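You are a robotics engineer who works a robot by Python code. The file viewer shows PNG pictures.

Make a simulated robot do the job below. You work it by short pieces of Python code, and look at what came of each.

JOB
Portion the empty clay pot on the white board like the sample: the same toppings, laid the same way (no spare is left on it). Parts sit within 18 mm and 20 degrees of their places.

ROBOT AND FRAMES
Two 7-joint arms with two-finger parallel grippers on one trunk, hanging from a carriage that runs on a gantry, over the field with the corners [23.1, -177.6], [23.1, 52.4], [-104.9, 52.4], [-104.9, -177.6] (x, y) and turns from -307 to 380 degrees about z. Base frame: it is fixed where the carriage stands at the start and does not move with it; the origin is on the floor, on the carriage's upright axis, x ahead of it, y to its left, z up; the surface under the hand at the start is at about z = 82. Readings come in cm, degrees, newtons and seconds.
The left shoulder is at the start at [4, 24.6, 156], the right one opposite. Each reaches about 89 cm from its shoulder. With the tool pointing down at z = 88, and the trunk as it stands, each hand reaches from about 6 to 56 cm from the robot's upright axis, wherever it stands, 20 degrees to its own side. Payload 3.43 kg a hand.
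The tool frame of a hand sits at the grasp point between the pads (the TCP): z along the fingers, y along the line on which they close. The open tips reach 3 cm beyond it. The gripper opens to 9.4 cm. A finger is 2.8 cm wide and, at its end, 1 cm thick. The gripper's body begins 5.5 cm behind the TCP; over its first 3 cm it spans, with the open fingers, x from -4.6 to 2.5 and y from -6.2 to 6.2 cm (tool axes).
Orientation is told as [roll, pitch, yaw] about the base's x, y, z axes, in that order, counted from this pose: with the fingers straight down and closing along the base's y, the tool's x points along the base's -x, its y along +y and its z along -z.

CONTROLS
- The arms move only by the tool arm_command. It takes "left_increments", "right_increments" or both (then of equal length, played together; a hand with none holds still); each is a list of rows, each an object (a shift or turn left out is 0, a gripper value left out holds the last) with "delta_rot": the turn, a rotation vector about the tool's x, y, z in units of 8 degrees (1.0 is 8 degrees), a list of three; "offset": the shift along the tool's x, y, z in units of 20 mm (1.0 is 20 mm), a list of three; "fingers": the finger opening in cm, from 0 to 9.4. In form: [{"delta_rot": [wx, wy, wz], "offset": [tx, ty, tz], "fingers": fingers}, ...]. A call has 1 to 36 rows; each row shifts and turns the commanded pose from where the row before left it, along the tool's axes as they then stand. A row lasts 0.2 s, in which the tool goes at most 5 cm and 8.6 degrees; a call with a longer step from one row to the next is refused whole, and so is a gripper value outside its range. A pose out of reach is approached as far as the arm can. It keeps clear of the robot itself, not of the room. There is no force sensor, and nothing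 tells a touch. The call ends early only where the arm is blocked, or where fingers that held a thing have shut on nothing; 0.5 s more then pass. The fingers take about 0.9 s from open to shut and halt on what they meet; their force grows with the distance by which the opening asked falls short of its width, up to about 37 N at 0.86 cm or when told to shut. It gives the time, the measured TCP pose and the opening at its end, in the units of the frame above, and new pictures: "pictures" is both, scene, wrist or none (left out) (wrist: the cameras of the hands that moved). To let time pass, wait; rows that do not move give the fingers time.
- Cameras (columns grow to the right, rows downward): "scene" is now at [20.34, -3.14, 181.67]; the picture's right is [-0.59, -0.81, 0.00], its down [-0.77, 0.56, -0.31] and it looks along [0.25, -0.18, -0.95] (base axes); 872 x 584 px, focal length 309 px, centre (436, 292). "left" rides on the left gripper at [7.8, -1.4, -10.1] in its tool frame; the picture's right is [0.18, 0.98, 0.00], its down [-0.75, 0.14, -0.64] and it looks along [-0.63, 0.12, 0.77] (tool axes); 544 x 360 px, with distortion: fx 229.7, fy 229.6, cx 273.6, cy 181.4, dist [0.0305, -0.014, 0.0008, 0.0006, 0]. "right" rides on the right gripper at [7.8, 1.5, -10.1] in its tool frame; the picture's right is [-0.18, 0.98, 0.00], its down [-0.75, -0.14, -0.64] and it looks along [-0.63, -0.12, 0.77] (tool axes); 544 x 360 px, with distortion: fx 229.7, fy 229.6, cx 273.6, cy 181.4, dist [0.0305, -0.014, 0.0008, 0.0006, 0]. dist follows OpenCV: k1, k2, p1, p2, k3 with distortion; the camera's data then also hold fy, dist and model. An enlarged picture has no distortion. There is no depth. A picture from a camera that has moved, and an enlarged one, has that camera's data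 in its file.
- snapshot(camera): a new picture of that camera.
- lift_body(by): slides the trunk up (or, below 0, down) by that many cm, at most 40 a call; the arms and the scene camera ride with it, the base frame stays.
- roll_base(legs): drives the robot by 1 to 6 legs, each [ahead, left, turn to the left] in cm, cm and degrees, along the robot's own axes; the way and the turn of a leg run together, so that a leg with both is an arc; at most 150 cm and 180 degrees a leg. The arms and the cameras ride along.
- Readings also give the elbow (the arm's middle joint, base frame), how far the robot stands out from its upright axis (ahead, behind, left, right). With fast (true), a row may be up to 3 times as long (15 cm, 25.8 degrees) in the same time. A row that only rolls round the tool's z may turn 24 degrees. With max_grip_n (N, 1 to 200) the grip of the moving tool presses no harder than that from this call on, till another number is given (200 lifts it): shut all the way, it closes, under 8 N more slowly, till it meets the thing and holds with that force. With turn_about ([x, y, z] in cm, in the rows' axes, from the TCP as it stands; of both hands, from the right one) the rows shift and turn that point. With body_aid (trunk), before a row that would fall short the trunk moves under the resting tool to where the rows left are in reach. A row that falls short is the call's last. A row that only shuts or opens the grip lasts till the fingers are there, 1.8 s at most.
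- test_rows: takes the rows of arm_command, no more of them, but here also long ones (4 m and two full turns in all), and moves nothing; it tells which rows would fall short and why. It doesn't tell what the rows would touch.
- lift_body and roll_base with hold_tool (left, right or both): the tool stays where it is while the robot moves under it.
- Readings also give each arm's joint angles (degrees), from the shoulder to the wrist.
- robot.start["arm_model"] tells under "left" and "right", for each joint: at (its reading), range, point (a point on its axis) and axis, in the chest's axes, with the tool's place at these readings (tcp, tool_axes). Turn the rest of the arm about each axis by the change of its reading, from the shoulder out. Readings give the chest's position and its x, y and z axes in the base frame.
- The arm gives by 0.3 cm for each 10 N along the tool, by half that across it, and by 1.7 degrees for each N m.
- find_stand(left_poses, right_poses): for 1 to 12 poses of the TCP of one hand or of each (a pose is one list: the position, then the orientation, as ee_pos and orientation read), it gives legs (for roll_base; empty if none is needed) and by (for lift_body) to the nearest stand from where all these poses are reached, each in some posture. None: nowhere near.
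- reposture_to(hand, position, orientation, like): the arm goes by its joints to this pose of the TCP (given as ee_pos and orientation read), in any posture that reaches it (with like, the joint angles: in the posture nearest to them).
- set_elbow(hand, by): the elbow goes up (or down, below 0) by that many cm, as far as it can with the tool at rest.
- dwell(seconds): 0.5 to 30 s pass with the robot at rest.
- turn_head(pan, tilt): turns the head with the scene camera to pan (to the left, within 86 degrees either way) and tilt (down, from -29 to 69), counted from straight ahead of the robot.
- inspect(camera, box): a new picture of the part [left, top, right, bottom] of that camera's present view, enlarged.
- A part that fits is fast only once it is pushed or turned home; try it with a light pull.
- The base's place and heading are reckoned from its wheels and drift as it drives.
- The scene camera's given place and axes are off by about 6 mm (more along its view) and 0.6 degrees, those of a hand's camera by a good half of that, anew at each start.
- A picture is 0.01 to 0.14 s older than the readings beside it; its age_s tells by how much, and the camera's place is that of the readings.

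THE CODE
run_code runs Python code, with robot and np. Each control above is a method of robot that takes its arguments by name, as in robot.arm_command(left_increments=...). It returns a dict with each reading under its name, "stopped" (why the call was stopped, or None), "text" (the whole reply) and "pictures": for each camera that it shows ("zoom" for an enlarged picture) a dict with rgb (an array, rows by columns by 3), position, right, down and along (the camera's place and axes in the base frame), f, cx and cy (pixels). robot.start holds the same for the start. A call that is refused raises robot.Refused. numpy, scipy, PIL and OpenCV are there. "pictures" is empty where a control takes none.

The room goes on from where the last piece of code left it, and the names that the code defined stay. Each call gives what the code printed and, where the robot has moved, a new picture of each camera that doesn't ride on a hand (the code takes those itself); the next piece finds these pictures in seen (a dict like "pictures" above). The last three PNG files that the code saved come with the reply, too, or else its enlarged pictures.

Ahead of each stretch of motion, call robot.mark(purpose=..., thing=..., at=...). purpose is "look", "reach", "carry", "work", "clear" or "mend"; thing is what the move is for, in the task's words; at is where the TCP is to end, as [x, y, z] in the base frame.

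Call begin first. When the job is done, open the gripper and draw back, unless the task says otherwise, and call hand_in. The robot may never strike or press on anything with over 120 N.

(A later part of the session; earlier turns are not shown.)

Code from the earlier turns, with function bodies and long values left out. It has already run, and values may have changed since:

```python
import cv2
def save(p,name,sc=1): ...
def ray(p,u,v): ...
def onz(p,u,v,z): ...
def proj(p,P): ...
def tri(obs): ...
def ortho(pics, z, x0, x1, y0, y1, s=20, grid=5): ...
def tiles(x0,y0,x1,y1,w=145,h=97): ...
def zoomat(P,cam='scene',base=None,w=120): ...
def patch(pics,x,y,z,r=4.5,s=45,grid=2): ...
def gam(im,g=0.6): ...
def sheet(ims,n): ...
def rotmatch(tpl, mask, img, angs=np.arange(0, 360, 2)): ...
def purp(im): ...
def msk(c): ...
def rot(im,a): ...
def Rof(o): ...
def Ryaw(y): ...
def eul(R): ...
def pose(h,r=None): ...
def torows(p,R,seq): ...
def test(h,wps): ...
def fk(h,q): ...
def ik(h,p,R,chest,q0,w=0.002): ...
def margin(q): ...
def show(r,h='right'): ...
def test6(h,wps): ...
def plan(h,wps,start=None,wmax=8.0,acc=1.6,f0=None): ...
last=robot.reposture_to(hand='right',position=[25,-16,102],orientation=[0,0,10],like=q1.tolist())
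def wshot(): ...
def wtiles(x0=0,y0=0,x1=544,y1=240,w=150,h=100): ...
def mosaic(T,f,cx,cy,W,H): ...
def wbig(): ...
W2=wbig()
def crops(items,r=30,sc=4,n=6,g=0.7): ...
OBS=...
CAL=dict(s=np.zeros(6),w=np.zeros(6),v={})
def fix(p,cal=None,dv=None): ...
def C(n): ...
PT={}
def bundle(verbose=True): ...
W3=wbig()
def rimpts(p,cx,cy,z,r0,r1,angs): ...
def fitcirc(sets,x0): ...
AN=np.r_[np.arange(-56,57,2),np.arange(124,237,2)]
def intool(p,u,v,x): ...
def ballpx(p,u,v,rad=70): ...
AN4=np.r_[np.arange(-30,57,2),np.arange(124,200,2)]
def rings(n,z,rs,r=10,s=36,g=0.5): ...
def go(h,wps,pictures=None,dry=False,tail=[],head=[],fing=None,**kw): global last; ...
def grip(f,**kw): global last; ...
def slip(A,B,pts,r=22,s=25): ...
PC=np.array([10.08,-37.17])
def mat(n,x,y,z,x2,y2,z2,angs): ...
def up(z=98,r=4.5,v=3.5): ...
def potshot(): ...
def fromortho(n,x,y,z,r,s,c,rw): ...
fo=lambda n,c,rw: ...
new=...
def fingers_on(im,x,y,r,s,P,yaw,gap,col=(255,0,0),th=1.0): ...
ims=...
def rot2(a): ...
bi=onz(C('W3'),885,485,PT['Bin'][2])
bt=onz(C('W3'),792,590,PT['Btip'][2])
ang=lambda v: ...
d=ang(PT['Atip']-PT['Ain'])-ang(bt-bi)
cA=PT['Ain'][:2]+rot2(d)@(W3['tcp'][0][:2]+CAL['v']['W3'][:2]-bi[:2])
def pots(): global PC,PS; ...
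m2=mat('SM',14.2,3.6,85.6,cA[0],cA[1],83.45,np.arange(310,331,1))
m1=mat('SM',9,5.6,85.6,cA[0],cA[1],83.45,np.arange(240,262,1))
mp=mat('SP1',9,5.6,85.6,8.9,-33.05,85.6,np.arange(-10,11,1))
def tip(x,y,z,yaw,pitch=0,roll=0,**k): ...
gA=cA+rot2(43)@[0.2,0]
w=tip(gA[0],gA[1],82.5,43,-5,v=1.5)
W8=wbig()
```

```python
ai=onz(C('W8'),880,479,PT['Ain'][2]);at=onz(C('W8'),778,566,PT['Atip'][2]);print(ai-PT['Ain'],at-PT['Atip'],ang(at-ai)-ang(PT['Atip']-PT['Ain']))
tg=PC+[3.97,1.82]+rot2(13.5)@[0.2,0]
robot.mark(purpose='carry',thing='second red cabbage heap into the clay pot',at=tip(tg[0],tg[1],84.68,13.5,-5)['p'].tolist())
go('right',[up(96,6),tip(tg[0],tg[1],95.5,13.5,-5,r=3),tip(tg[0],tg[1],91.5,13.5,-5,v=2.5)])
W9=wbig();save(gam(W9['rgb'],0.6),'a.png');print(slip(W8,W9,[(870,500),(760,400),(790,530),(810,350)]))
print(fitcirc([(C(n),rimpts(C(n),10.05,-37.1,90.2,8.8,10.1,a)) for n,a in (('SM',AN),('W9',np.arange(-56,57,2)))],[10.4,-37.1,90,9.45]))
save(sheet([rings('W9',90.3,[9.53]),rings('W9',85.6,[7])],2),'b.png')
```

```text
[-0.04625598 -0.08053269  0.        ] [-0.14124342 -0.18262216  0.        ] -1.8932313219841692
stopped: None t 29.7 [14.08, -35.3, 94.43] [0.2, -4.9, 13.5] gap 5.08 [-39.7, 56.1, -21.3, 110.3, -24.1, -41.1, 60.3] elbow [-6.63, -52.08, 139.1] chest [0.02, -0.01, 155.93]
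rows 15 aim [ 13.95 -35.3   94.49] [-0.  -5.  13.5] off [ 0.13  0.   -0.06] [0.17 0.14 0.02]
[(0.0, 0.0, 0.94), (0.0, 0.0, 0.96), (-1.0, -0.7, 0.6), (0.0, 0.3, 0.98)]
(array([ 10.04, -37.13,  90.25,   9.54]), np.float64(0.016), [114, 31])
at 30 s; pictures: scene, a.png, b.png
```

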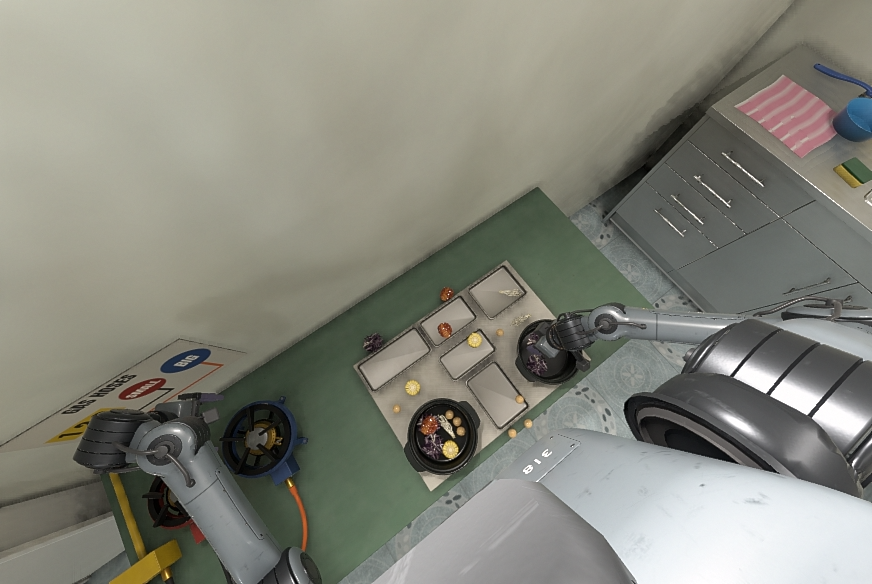

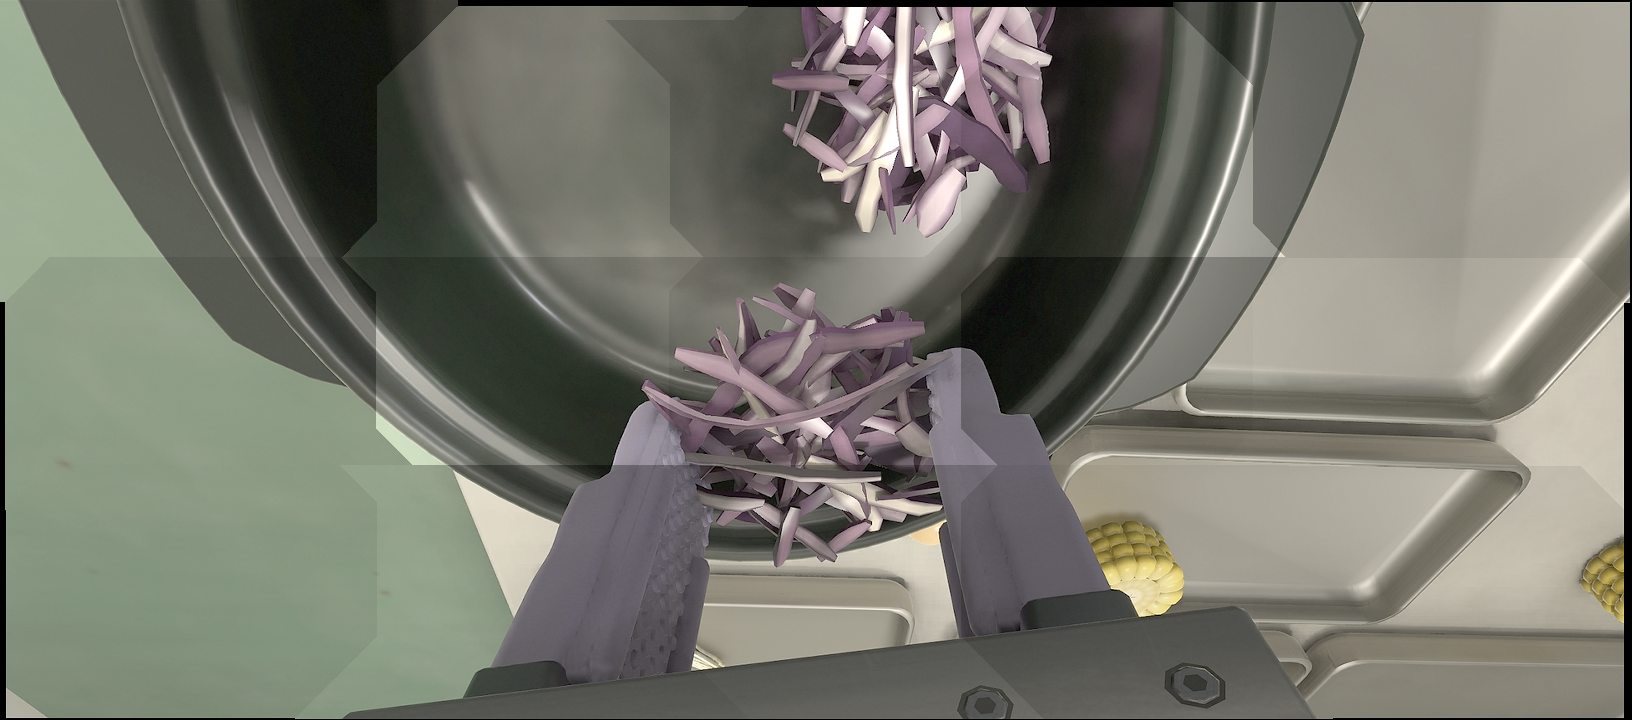

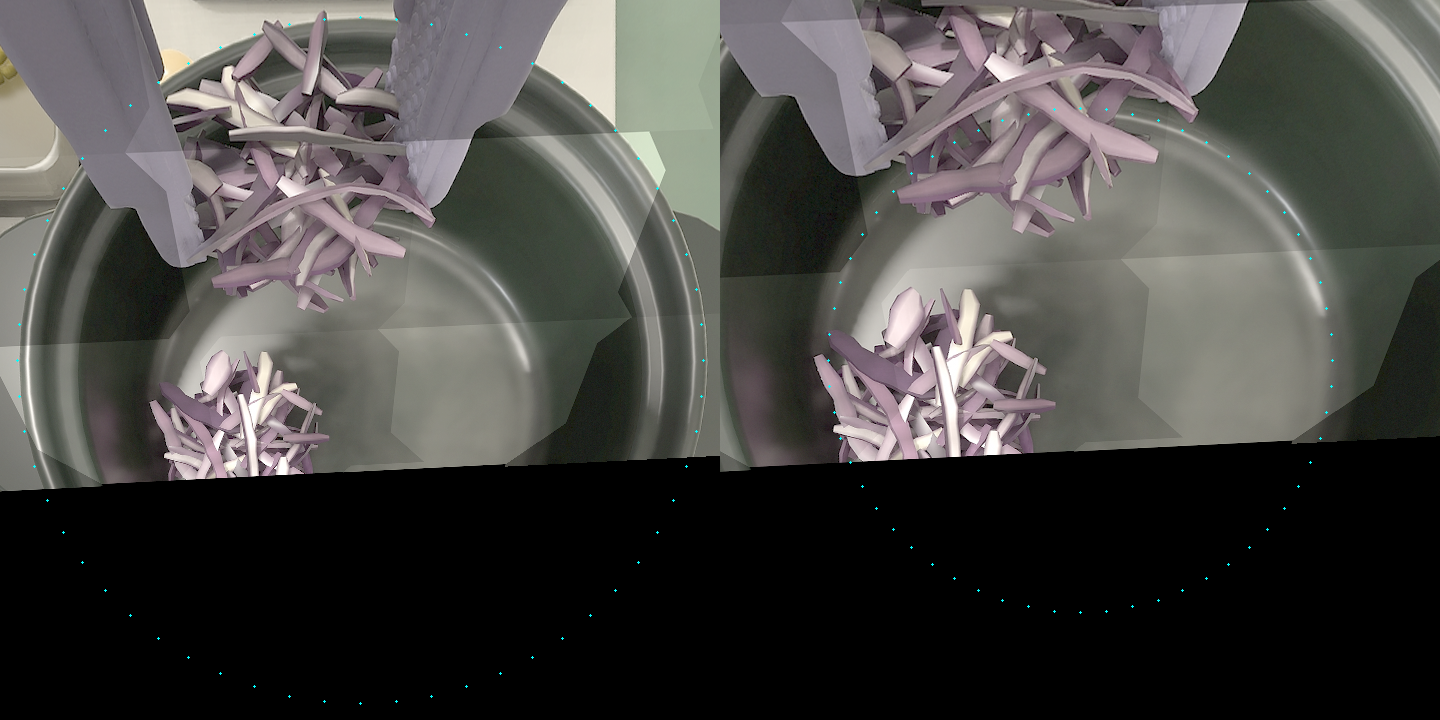

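```python
tg=PC+[3.93,1.8]+rot2(13.5)@[0.2,0]
w=tip(tg[0],tg[1],84.7,13.5,-5,v=2)
robot.mark(purpose='carry',thing='second red cabbage heap into the clay pot',at=w['p'].tolist())
go('right',[w],tail=[{},{'fingers':5.6}])
W10=wbig();save(gam(W10['rgb'],0.6),'a.png');print(slip(W9,W10,[(870,500),(760,400),(790,530),(810,350)]))
save(gam(sheet([patch([C('SM')],14.1,3.7,87,s=50,grid=1),patch([C('SM')],33.8,-16.6,84.3,s=50,grid=1),patch([C('W1')],33.8,-16.6,84.3,s=50,grid=1),patch([C('W2')],33.8,-16.6,84.3,s=50,grid=1),patch([C('SM')],43.6,-24.3,82.7,s=50,grid=1),patch([C('W8')],43.6,-24.3,82.7,s=50,grid=1)],3),0.8),'b.png')
save(gam(W2['rgb'][500:680,130:400],0.7),'c.png',4)
```

```text
stopped: None t 31.4 [14.04, -35.26, 87.73] [0.2, -4.9, 13.5] gap 5.58 [-32.1, 47.5, -27.2, 95.9, -19.2, -37.1, 50.4] elbow [-6.34, -48.84, 134.42] chest [0.01, -0.01, 155.93]
rows 7 aim [ 13.91 -35.32  87.69] [-0.  -5.  13.5] off [0.13 0.06 0.04] [0.17 0.14 0.02]
[(-1.3, 0.7, 0.91), (-1.3, 1.0, 0.97), (-1.3, 1.0, 0.93), (-1.3, 0.7, 0.97)]
at 31 s; pictures: scene, a.png, b.png, c.png
```

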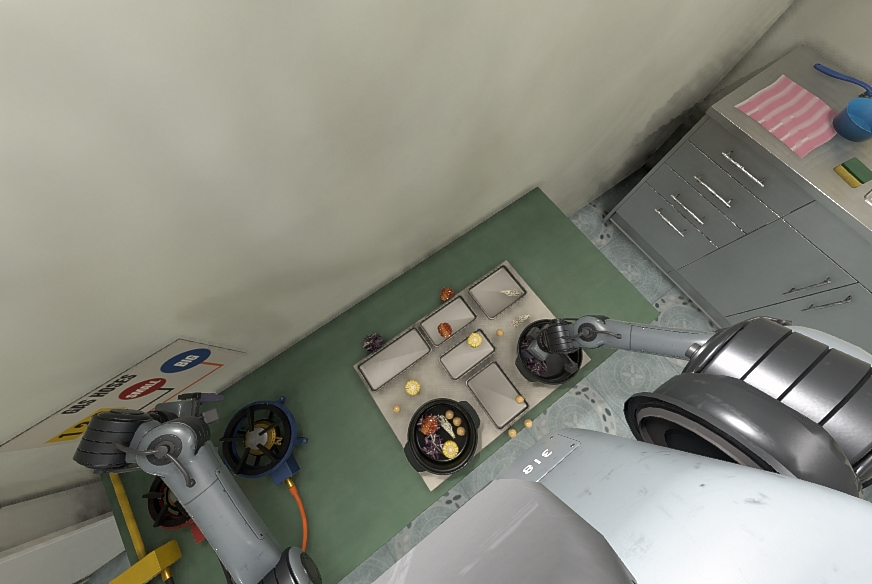

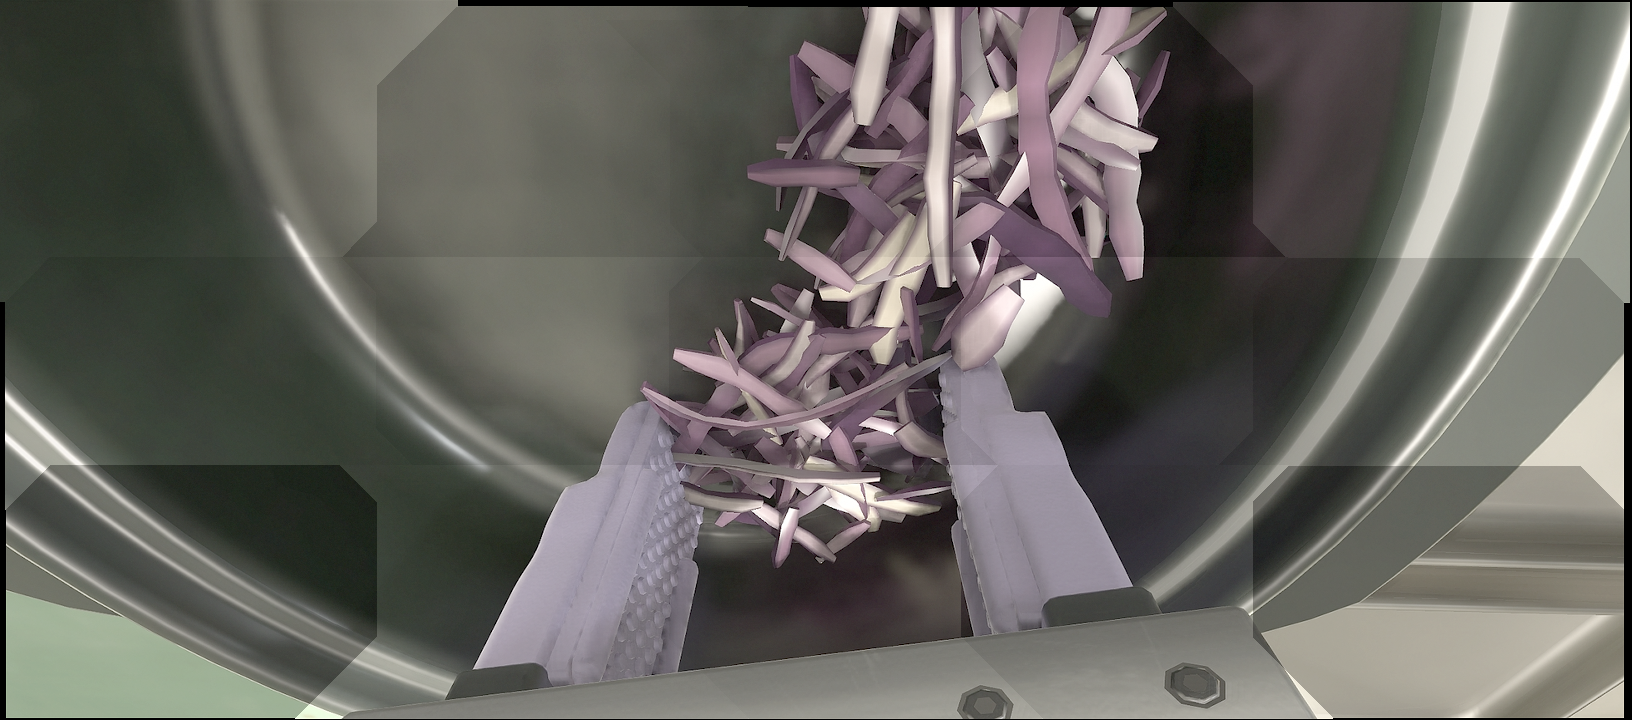

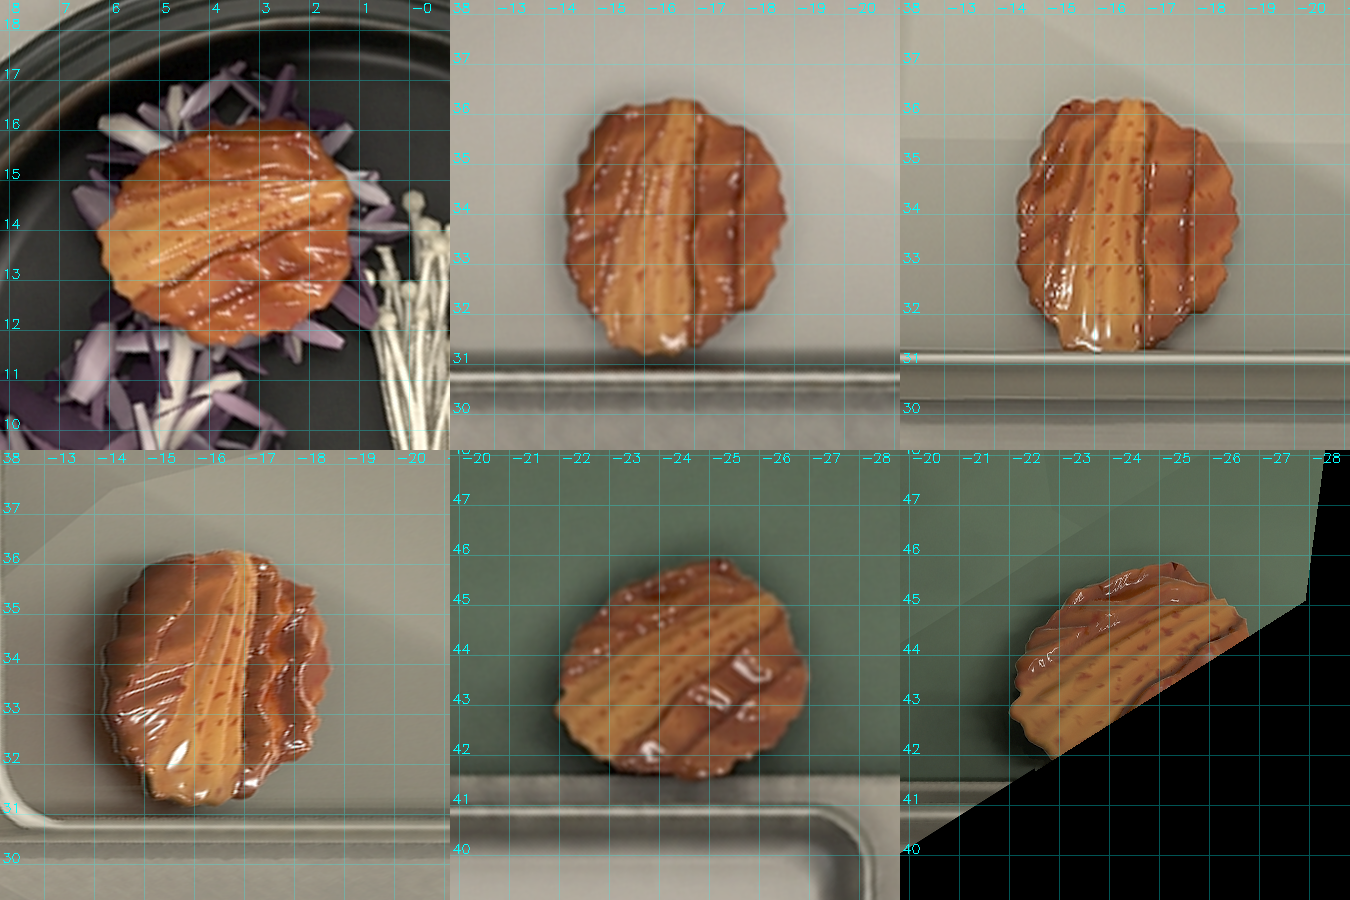

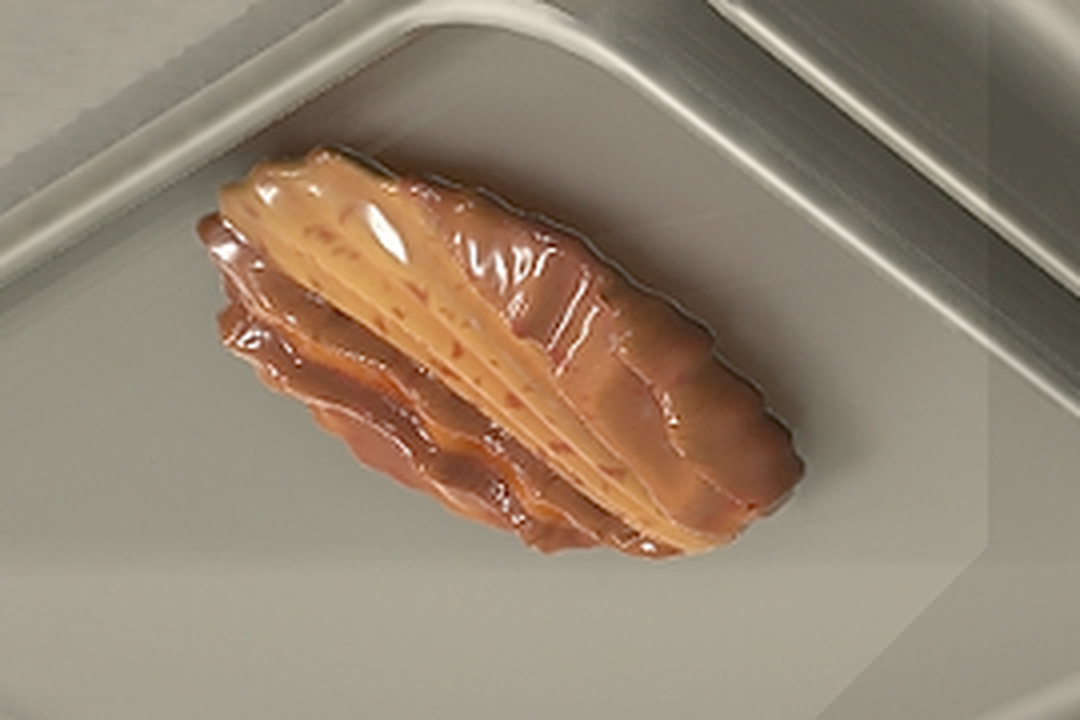

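```python
def og(im): f=im.astype(np.float32);return cv2.GaussianBlur((f[...,0]-f[...,2]).clip(0)/(f[...,0]+15)*(0.5+2*f[...,1]/(f[...,0]+15)),(0,0),1.2)
t=patch([C('SM')],13.95,3.7,87,r=3,s=30,grid=0)
print(rotmatch(og(t),np.ones(t.shape[:2],np.float32),og(patch([C('SM')],33.75,-16.6,84.3,r=4.5,s=30,grid=0)),np.arange(-80,-55))[:3])
robot.mark(purpose='reach',thing='kimchi slice',at=[33.75,-16.6,86.7])
go('right',[up(),tip(33.75,-16.6,93,-7,r=4),tip(33.75,-16.6,87.5,-7,v=2.5)],fing={0.5:6.0})
W11=wbig();save(gam(W11['rgb'],0.7),'a.png')
save(sheet([fingers_on(gam(patch([C(n)],33.75,-16.6,z,r=5,s=45,grid=1),0.8).copy(),33.75,-16.6,5,45,[33.75,-16.6],-7,6.0) for n,z in (('SM',84.1),('W11',84.1),('W1',84.1))],3),'b.png')
SP2=potshot();save(rings('SP2',85.6,[7],r=11,s=40,g=0.7),'c.png')
```

```text
[(0.971, -63, -3.0, -2.0), (0.971, -64, -3.0, -2.0), (0.971, -65, -3.0, -2.0)]
stopped: None t 34.6 [33.78, -16.61, 90.63] [0.2, -0.1, -6.9] gap 5.96 [3.5, 20.2, -32.7, 80.5, -48.3, -64.2, 85.7] elbow [8.61, -34.74, 123.86] chest [-0.06, 0.08, 156.07]
rows 13 aim [ 33.75 -16.6   90.5 ] [ 0.  0. -7.] off [ 0.03 -0.01  0.13] [ 0.19 -0.12  0.1 ]
at 35 s; pictures: scene, a.png, b.png, c.png
```

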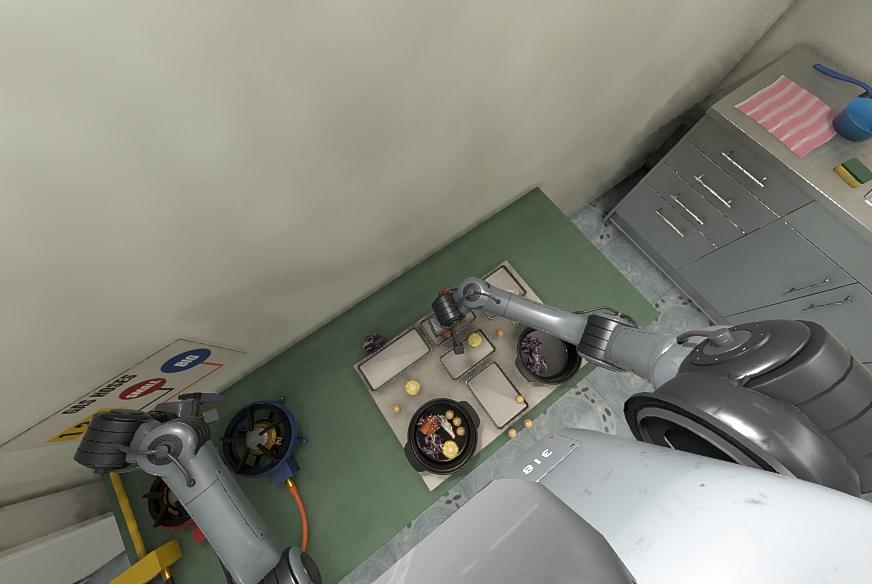

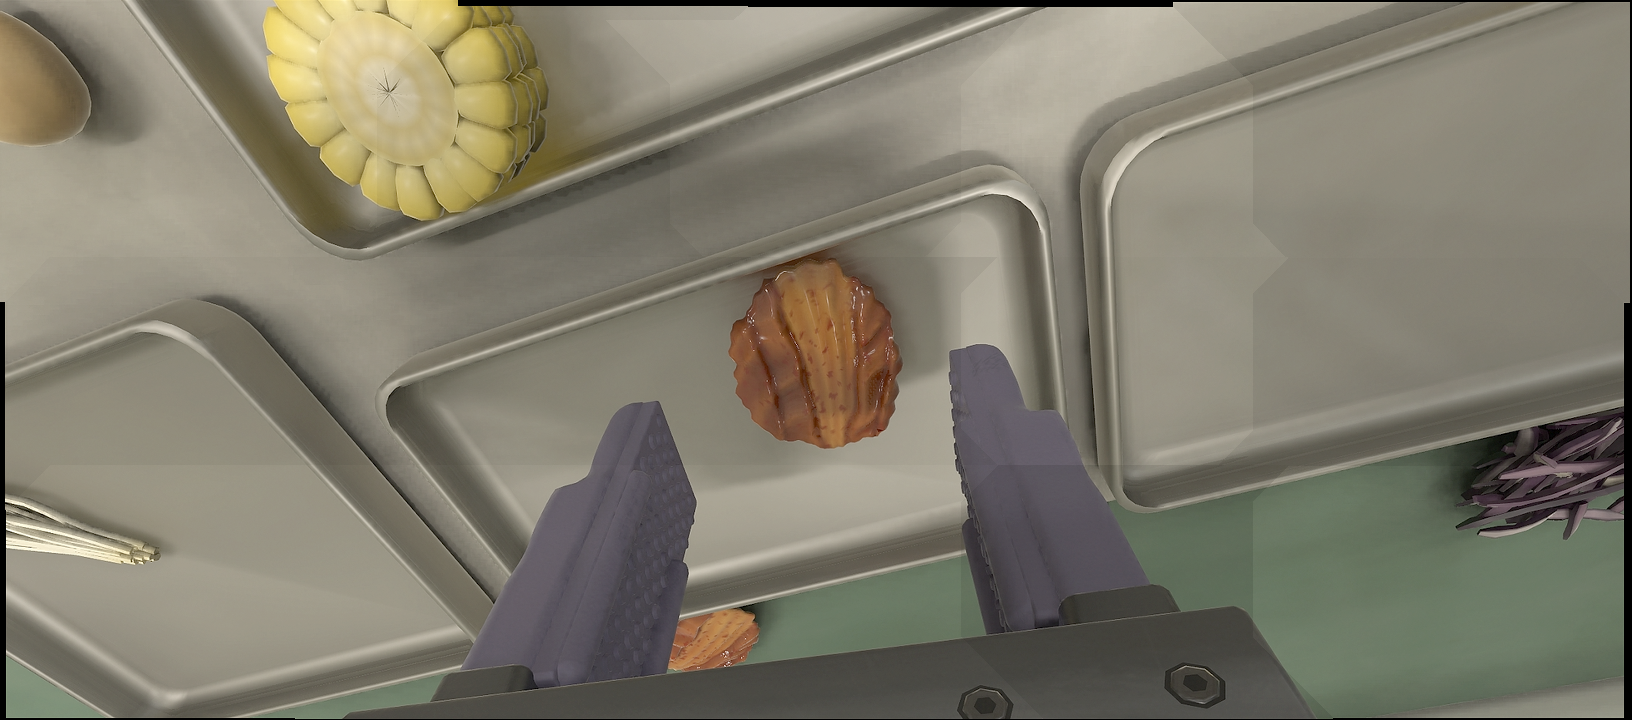

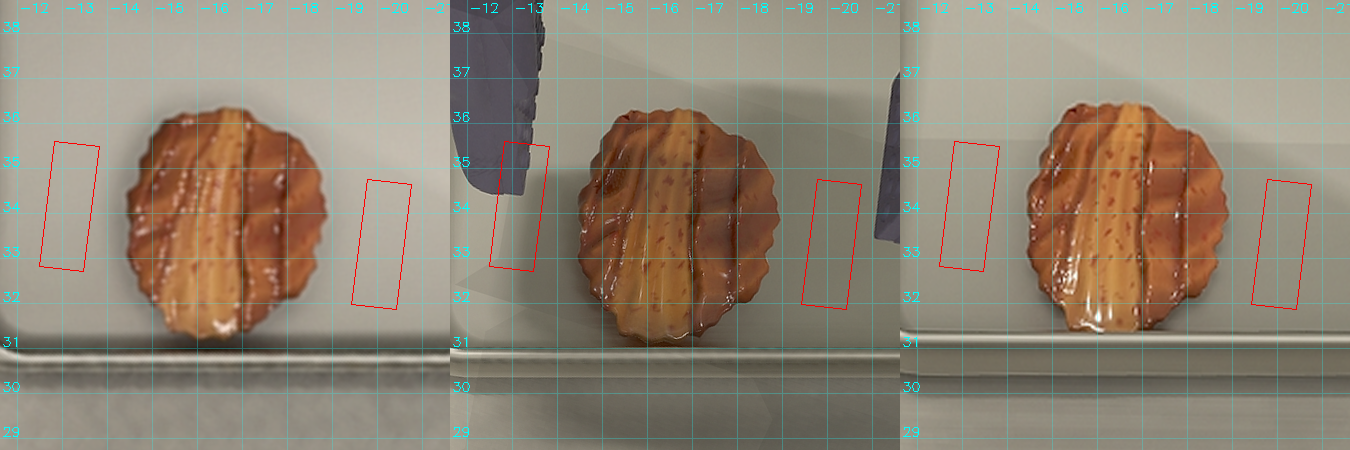

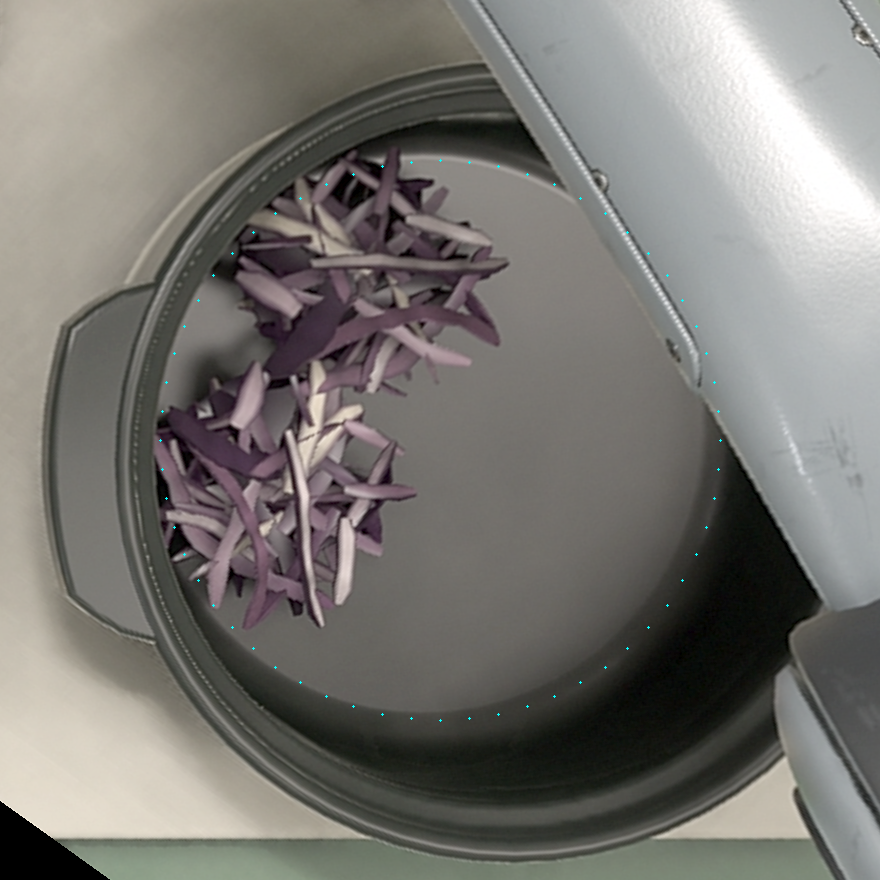

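```python
OBS['cornT'].append(('W11',388,90));OBS['enokiTroot'].append(('W11',158,555));OBS['h2'].append(('W9',1196,377));OBS['h1'].append(('W9',1363,35))
bundle()
print(last['text'])
robot.mark(purpose='reach',thing='kimchi slice',at=[33.8,-16.6,86.65])
go('right',[tip(33.8,-16.6,83.65,-7,v=1.5)],tail=[{'fingers':0}],max_grip_n=8)
W12=wbig();save(gam(W12['rgb'],0.7),'a.png')
save(sheet([fingers_on(gam(patch([C(n)],33.75,-16.6,z,r=5,s=45,grid=1),0.8).copy(),33.75,-16.6,5,45,[33.8,-16.6],-7,last['right_finger_gap']) for n,z in (('W11',84.3),('W12',84.3))],2),'b.png')
```

```text
chi2 98.5 dof 71 scene [-0.26  0.48  0.22 -0.2   0.18  0.25] wrist [-0.09  0.24 -0.26  0.26  0.07  0.06] g [0.01 0.15 0.04]
cornT [ 25.52 -21.98  86.35] [0.05 0.06 0.17]
cornB [25.22  1.71 85.68] [0.04 0.04 0.12]
ballR [ 22.94 -30.27  84.31] [0.06 0.05 0.13]
ballL [23.06  8.96 84.31] [0.05 0.05 0.13]
enokiBtip [ 22.67 -34.95  83.51] [0.07 0.07 0.16]
enokiTroot [ 33.65 -38.86  84.2 ] [0.07 0.07 0.13]
cornerR [ 41.38 -48.5   83.3 ] [0.09 0.09 0.14]
cornerL [41.37 13.12 83.3 ] [0.06 0.05 0.13]
Bout [33.58  3.61 85.14] [0.05 0.04 0.13]
Bin [35.8   8.1  85.55] [0.05 0.04 0.14]
Btip [37.37  4.95 85.49] [0.05 0.04 0.13]
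h1 [  6.87 -26.57  90.16] [0.04 0.04 0.12]
h2 [ 13.25 -26.57  90.17] [0.05 0.04 0.12]
Ain [ 44.89 -12.9   83.89] [0.06 0.04 0.15]
Aout [ 47.35 -17.24  83.58] [0.08 0.04 0.18]
Atip [ 48.35 -13.32  83.94] [0.07 0.05 0.15]
t: 34.6
left_ee_pos: [43.0, 39.82, 111.72]
left_orientation: [-0.1, -0.1, 59.8]
left_finger_gap: 9.41
left_joint angles: [4.5, 13.4, 4.9, 99.9, 40.5, -110.2, 15.0]
left_elbow: [9.73, 32.83, 123.49]
right_ee_pos: [33.78, -16.61, 90.63]
right_orientation: [0.2, -0.1, -6.9]
right_finger_gap: 5.96
right_joint angles: [3.5, 20.2, -32.7, 80.5, -48.3, -64.2, 85.7]
right_elbow: [8.61, -34.74, 123.86]
right joints allow a turn about the tool's z of: [190.0, -340.0]
trunk travel left (down, up): [-71.3, 6.8]
robot x, y, heading: [-0.21, -0.1, 0.1]
stands out: [49.1, 9.4, 45.3, 42.8]
chest position: [-0.06, 0.08, 156.07]
chest axes: [[1.0, 0.0, -0.0001], [0.0, 1.0, 0.0], [0.0001, 0.0, 1.0]]
head pan, tilt: [-35.9, 71.9]
stopped: None t 37.9 [33.87, -16.52, 86.59] [0.1, 0.0, -6.9] gap 3.86 [6.4, 19.8, -38.9, 71.8, -38.9, -58.0, 80.4] elbow [10.12, -34.28, 124.17] chest [-0.05, 0.08, 156.07]
rows 5 aim [ 33.8  -16.6   86.65] [ 0.  0. -7.] off [ 0.07  0.08 -0.06] [ 0.1  -0.01  0.1 ]
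at 38 s; pictures: scene, a.png, b.png
```

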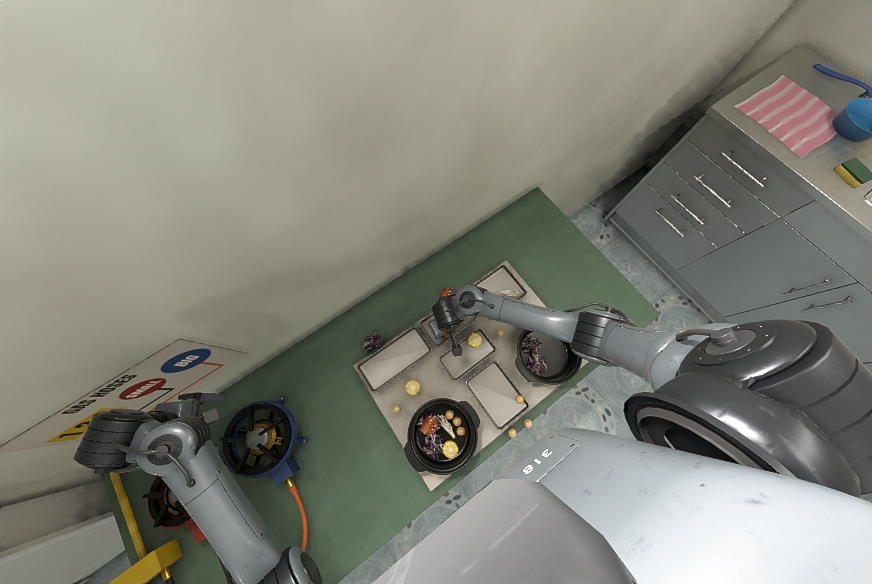

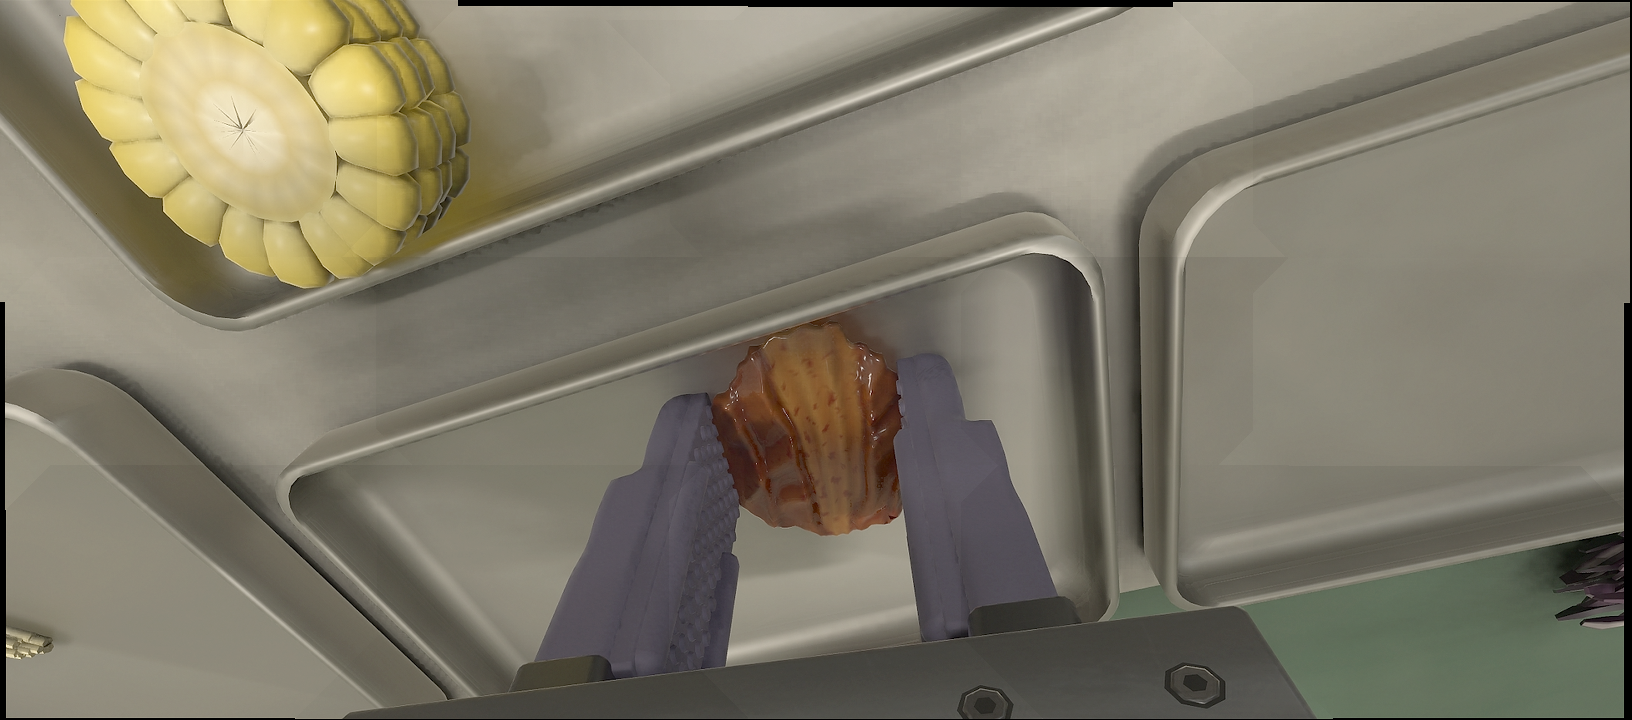

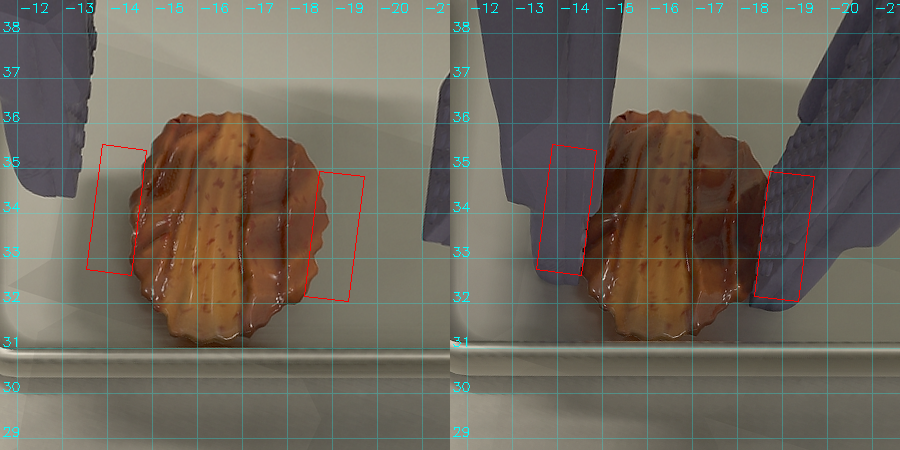

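```python
OBS['cornT'].append(('W12',241,127));OBS['enokiTroot'].append(('W12',52,645));bundle(False);print(PT['cornT'],PT['cornB']);pots()
tg=PC+[3.65,1.75]
robot.mark(purpose='carry',thing='kimchi slice onto the cabbage heap',at=[tg[0],tg[1],89.4])
go('right',[up(97,6),tip(tg[0],tg[1],95,-72,r=3.5),tip(tg[0],tg[1],89,-72,v=2.5,r=0),tip(tg[0],tg[1],86.4,-72,v=1.3)])
W13=wbig();save(gam(W13['rgb'],0.7),'a.png');print(slip(W12,W13,[(800,400),(830,480),(770,450)]))
```

```text
chi2 104.7 dof 75 scene [-0.24  0.52  0.22 -0.23  0.18  0.27] wrist [-0.09  0.26 -0.25  0.34  0.03  0.07] g [0.01 0.15 0.04]
[ 25.55746117 -22.00303085  86.26620501] [25.22844108  1.70200553 85.66646449]
(array([ 10.03, -37.13,  90.23,   9.54]), np.float64(0.015), [114, 16, 71, 46]) (array([10.06,  1.81, 90.33,  9.52]), np.float64(0.013), [114, 22])
stopped: None t 41.7 [13.79, -35.28, 89.39] [-0.1, 0.1, -71.8] gap 3.86 [-40.3, 20.9, 5.5, 98.4, -33.6, -52.7, 109.1] elbow [-13.98, -36.98, 129.87] chest [-0.03, -0.14, 155.97]
rows 17 aim [ 13.68 -35.38  89.4 ] [  0.   0. -72.] off [ 0.11  0.1  -0.01] [0.06 0.13 0.2 ]
[(0.0, -1.3, 0.76), (3.7, 25.0, 0.63), (-0.7, -0.3, 0.67)]
at 42 s; pictures: scene, a.png
```

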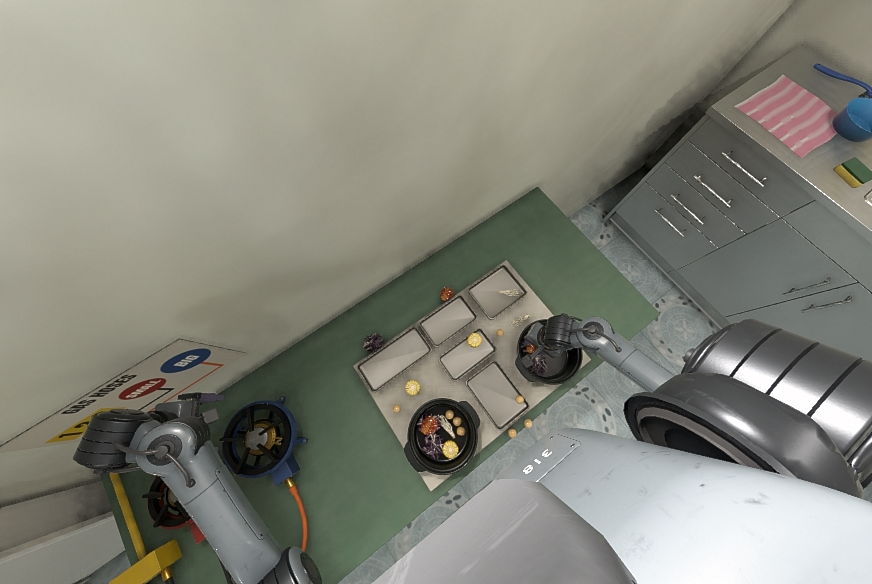

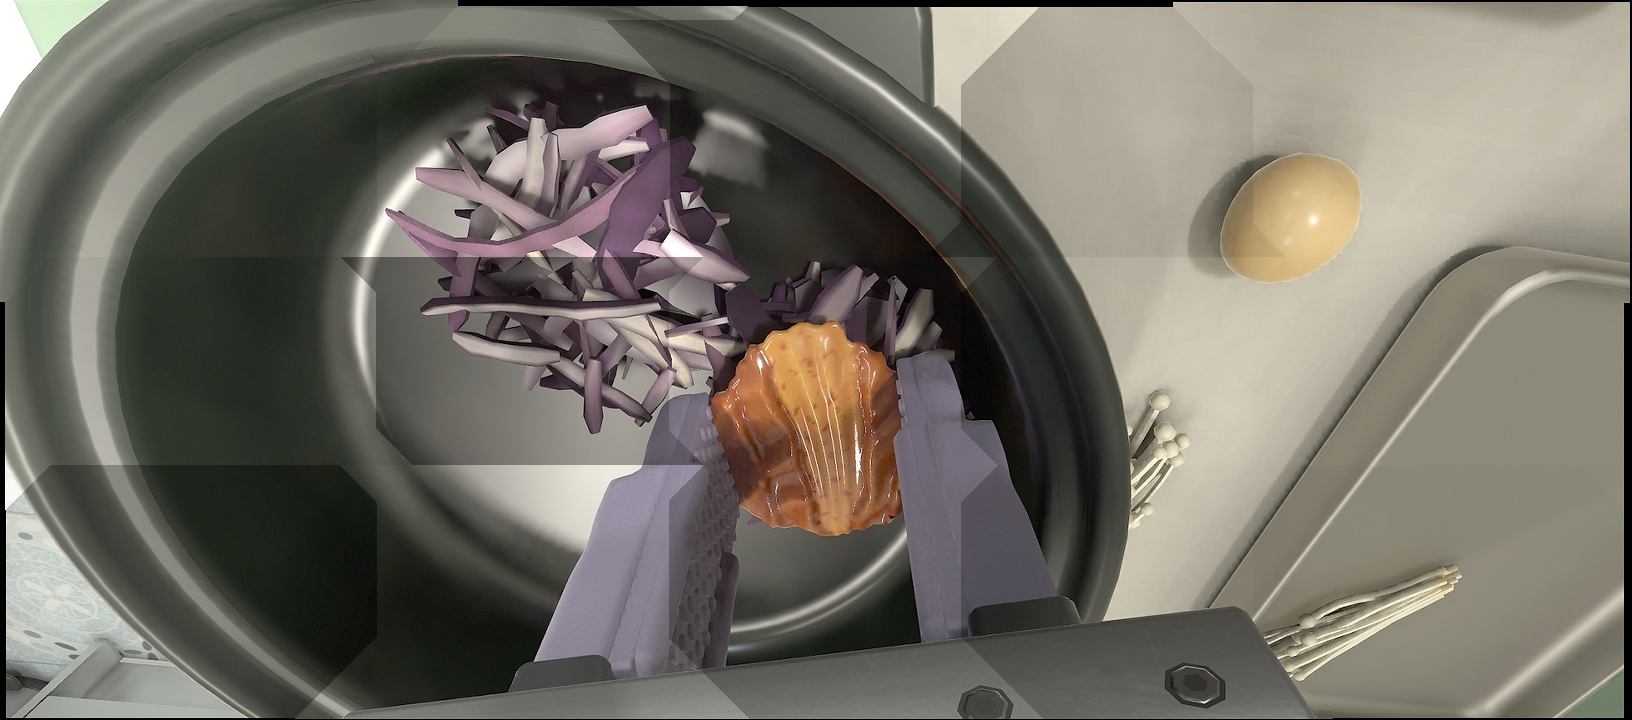

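```python
robot.mark(purpose='clear',thing='kimchi slice on the cabbage heap',at=[tg[0],tg[1],98])
grip(4.4)
W14=wbig();print(slip(W13,W14,[(800,400),(830,480),(770,450),(820,335)]))
def pz(n,x,y,z,g=1.3): 
    im=patch([C(n)],x,y,z,r=3,s=65,grid=0).astype(np.float32);im=(im*245/np.percentile(im,99.5)).clip(0,255).astype(np.uint8);return gam(im,g)
cs=onz(C('SM'),580.5,1099.5,86.45);print(cs,cs[:2]-PS)
save(sheet([pz('SM',*cs),pz('SM',*PT['cornT']),pz('W1',*PT['cornT']),pz('W12',*PT['cornT']),pz('SM',*PT['cornB']),pz('W1',*PT['cornB']),pz('W2',*PT['cornB']),pz('W3',*PT['cornB'])],4),'a.png')
```

```text
stopped: None t 42.9 [13.78, -35.27, 89.37] [-0.1, 0.1, -71.8] gap 4.44 [-40.3, 20.9, 5.5, 98.4, -33.5, -52.7, 109.1] elbow [-13.98, -36.98, 129.87] chest [-0.03, -0.14, 155.97]
[(-0.3, -13.0, 0.86), (-1.0, -17.7, 0.83), (1.0, -13.7, 0.81), (-1.7, -11.3, 0.95)]
[ 5.28338966  2.39897479 86.45      ] [-4.77661034  0.58897479]
at 43 s; pictures: scene, a.png
```

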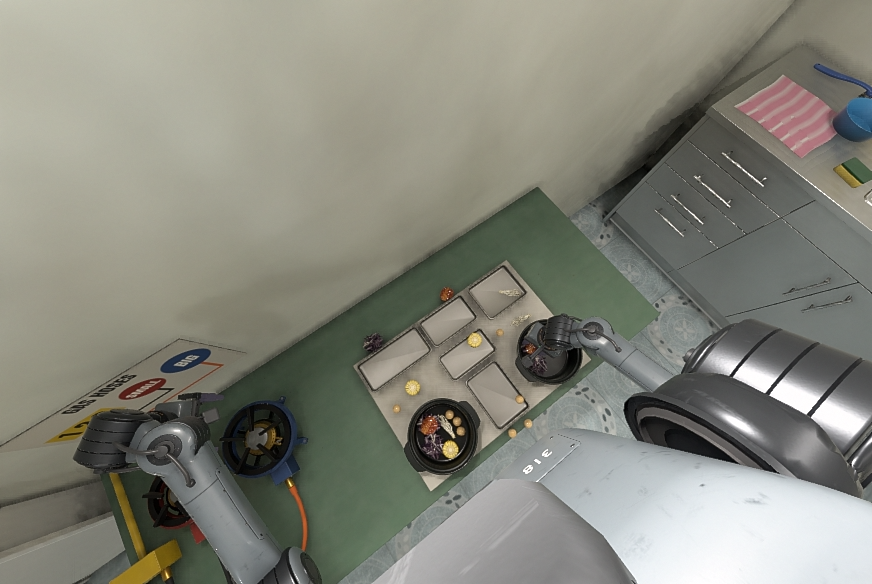

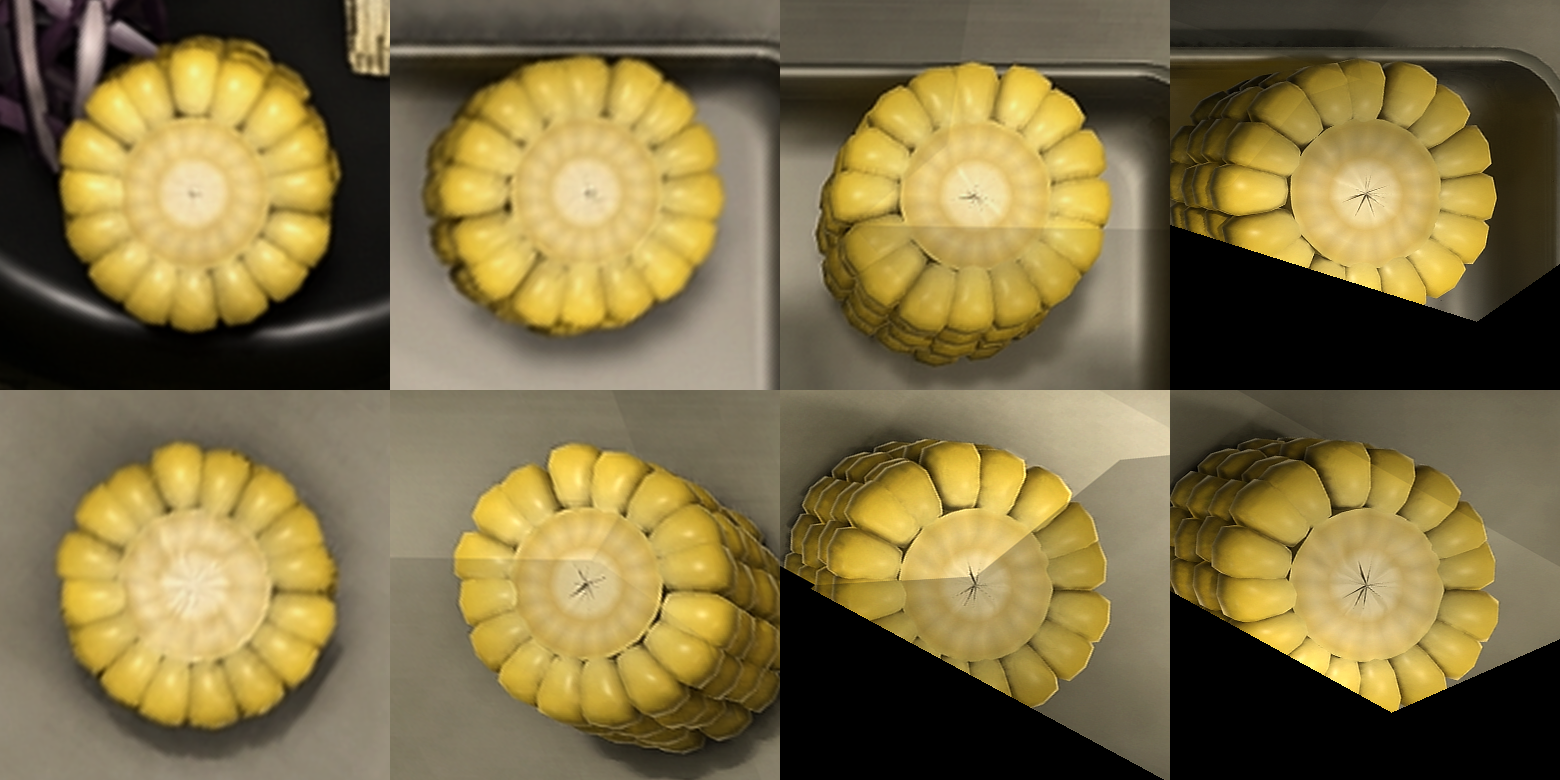

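```python
def polar(n,P):
    a=np.radians(np.arange(360));r=np.linspace(1.15,2.0,30)
    X=np.stack([P[0]+r[:,None]*np.cos(a),P[1]+r[:,None]*np.sin(a),np.full((30,360),P[2]-0.1)],-1);uv=proj(C(n),X).astype(np.float32)
    g=cv2.remap(globals()[n]['rgb'][...,0].astype(np.float32),uv[...,0],uv[...,1],cv2.INTER_LINEAR);g-=g.mean(1,keepdims=True);return g/np.linalg.norm(g)
def best(a,b):
    c=np.array([(a*np.roll(b,k,1)).sum() for k in range(360)]);pk=[(round(float(c[k]),2),k) for k in range(360) if c[k]>=c[k-1] and c[k]>=c[(k+1)%360]];return sorted(pk,reverse=True)[:4]
ps,pb,pt=polar('SM',cs),polar('SM',PT['cornB']),polar('SM',PT['cornT'])
print('B',best(ps,pb),'mirror',best(ps,pb[:,::-1]));print('T',best(ps,pt),'T-B',best(pt,pb))
for yw in (-40,13,60): go('right',[up(),tip(25.23,1.7,94,yw,8,r=4),tip(25.23,1.7,84,yw,8,v=2.5)],dry=1)
```

```text
B [(0.62, 352), (0.41, 195), (0.41, 150), (0.38, 240)] mirror [(0.48, 324), (0.47, 235), (0.46, 212), (0.42, 167)]
T [(0.45, 114), (0.43, 272), (0.43, 69), (0.41, 159)] T-B [(0.78, 80), (0.51, 126), (0.47, 36), (0.46, 194)]
17 every row is in reach
19 every row is in reach
25 every row is in reach
at 43 s; pictures: scene
```

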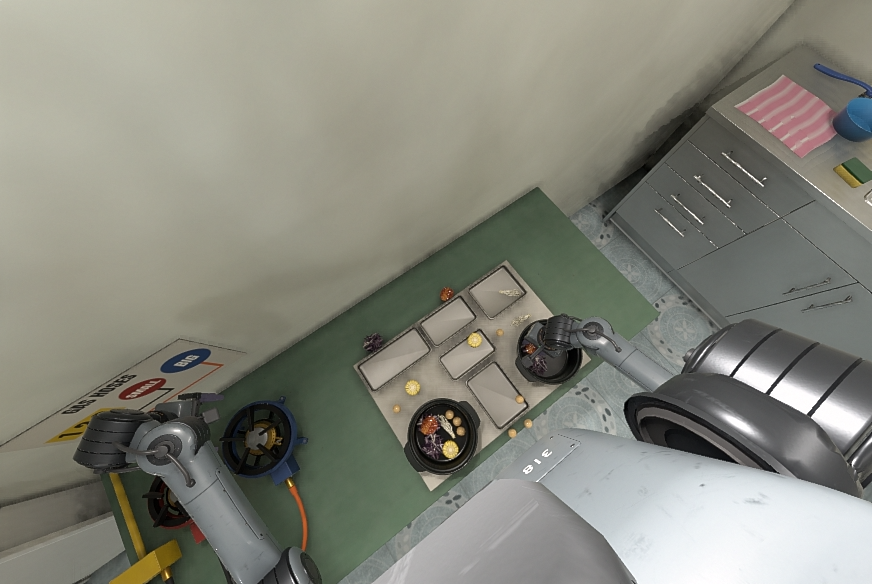

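```python
w=tip(25.2,1.68,84.15,21,7,v=1.8)
robot.mark(purpose='reach',thing='corn slice',at=w['p'].tolist())
go('right',[up(),tip(25.2,1.68,94.5,17,7,r=4),tip(25.2,1.68,87.5,21,7,v=3,r=0),w],fing={0.45:6.0},tail=[{'fingers':0}],max_grip_n=8)
W15=wbig();save(gam(W15['rgb'],0.8),'a.png')
SP3=potshot();save(rings('SP3',86,[7],r=11,s=40,g=0.7),'b.png')
```

```text
stopped: None t 49.0 [25.61, 1.7, 87.16] [0.0, 6.8, 21.0] gap 4.06 [13.9, 2.8, -59.8, 61.4, -45.3, -65.0, 78.9] elbow [13.95, -23.61, 123.37] chest [-0.03, -0.14, 156.0]
rows 21 aim [25.54  1.81 87.13] [ 0.  7. 21.] off [ 0.07 -0.11  0.03] [ 0.07 -0.19  0.  ]
at 49 s; pictures: scene, a.png, b.png
```

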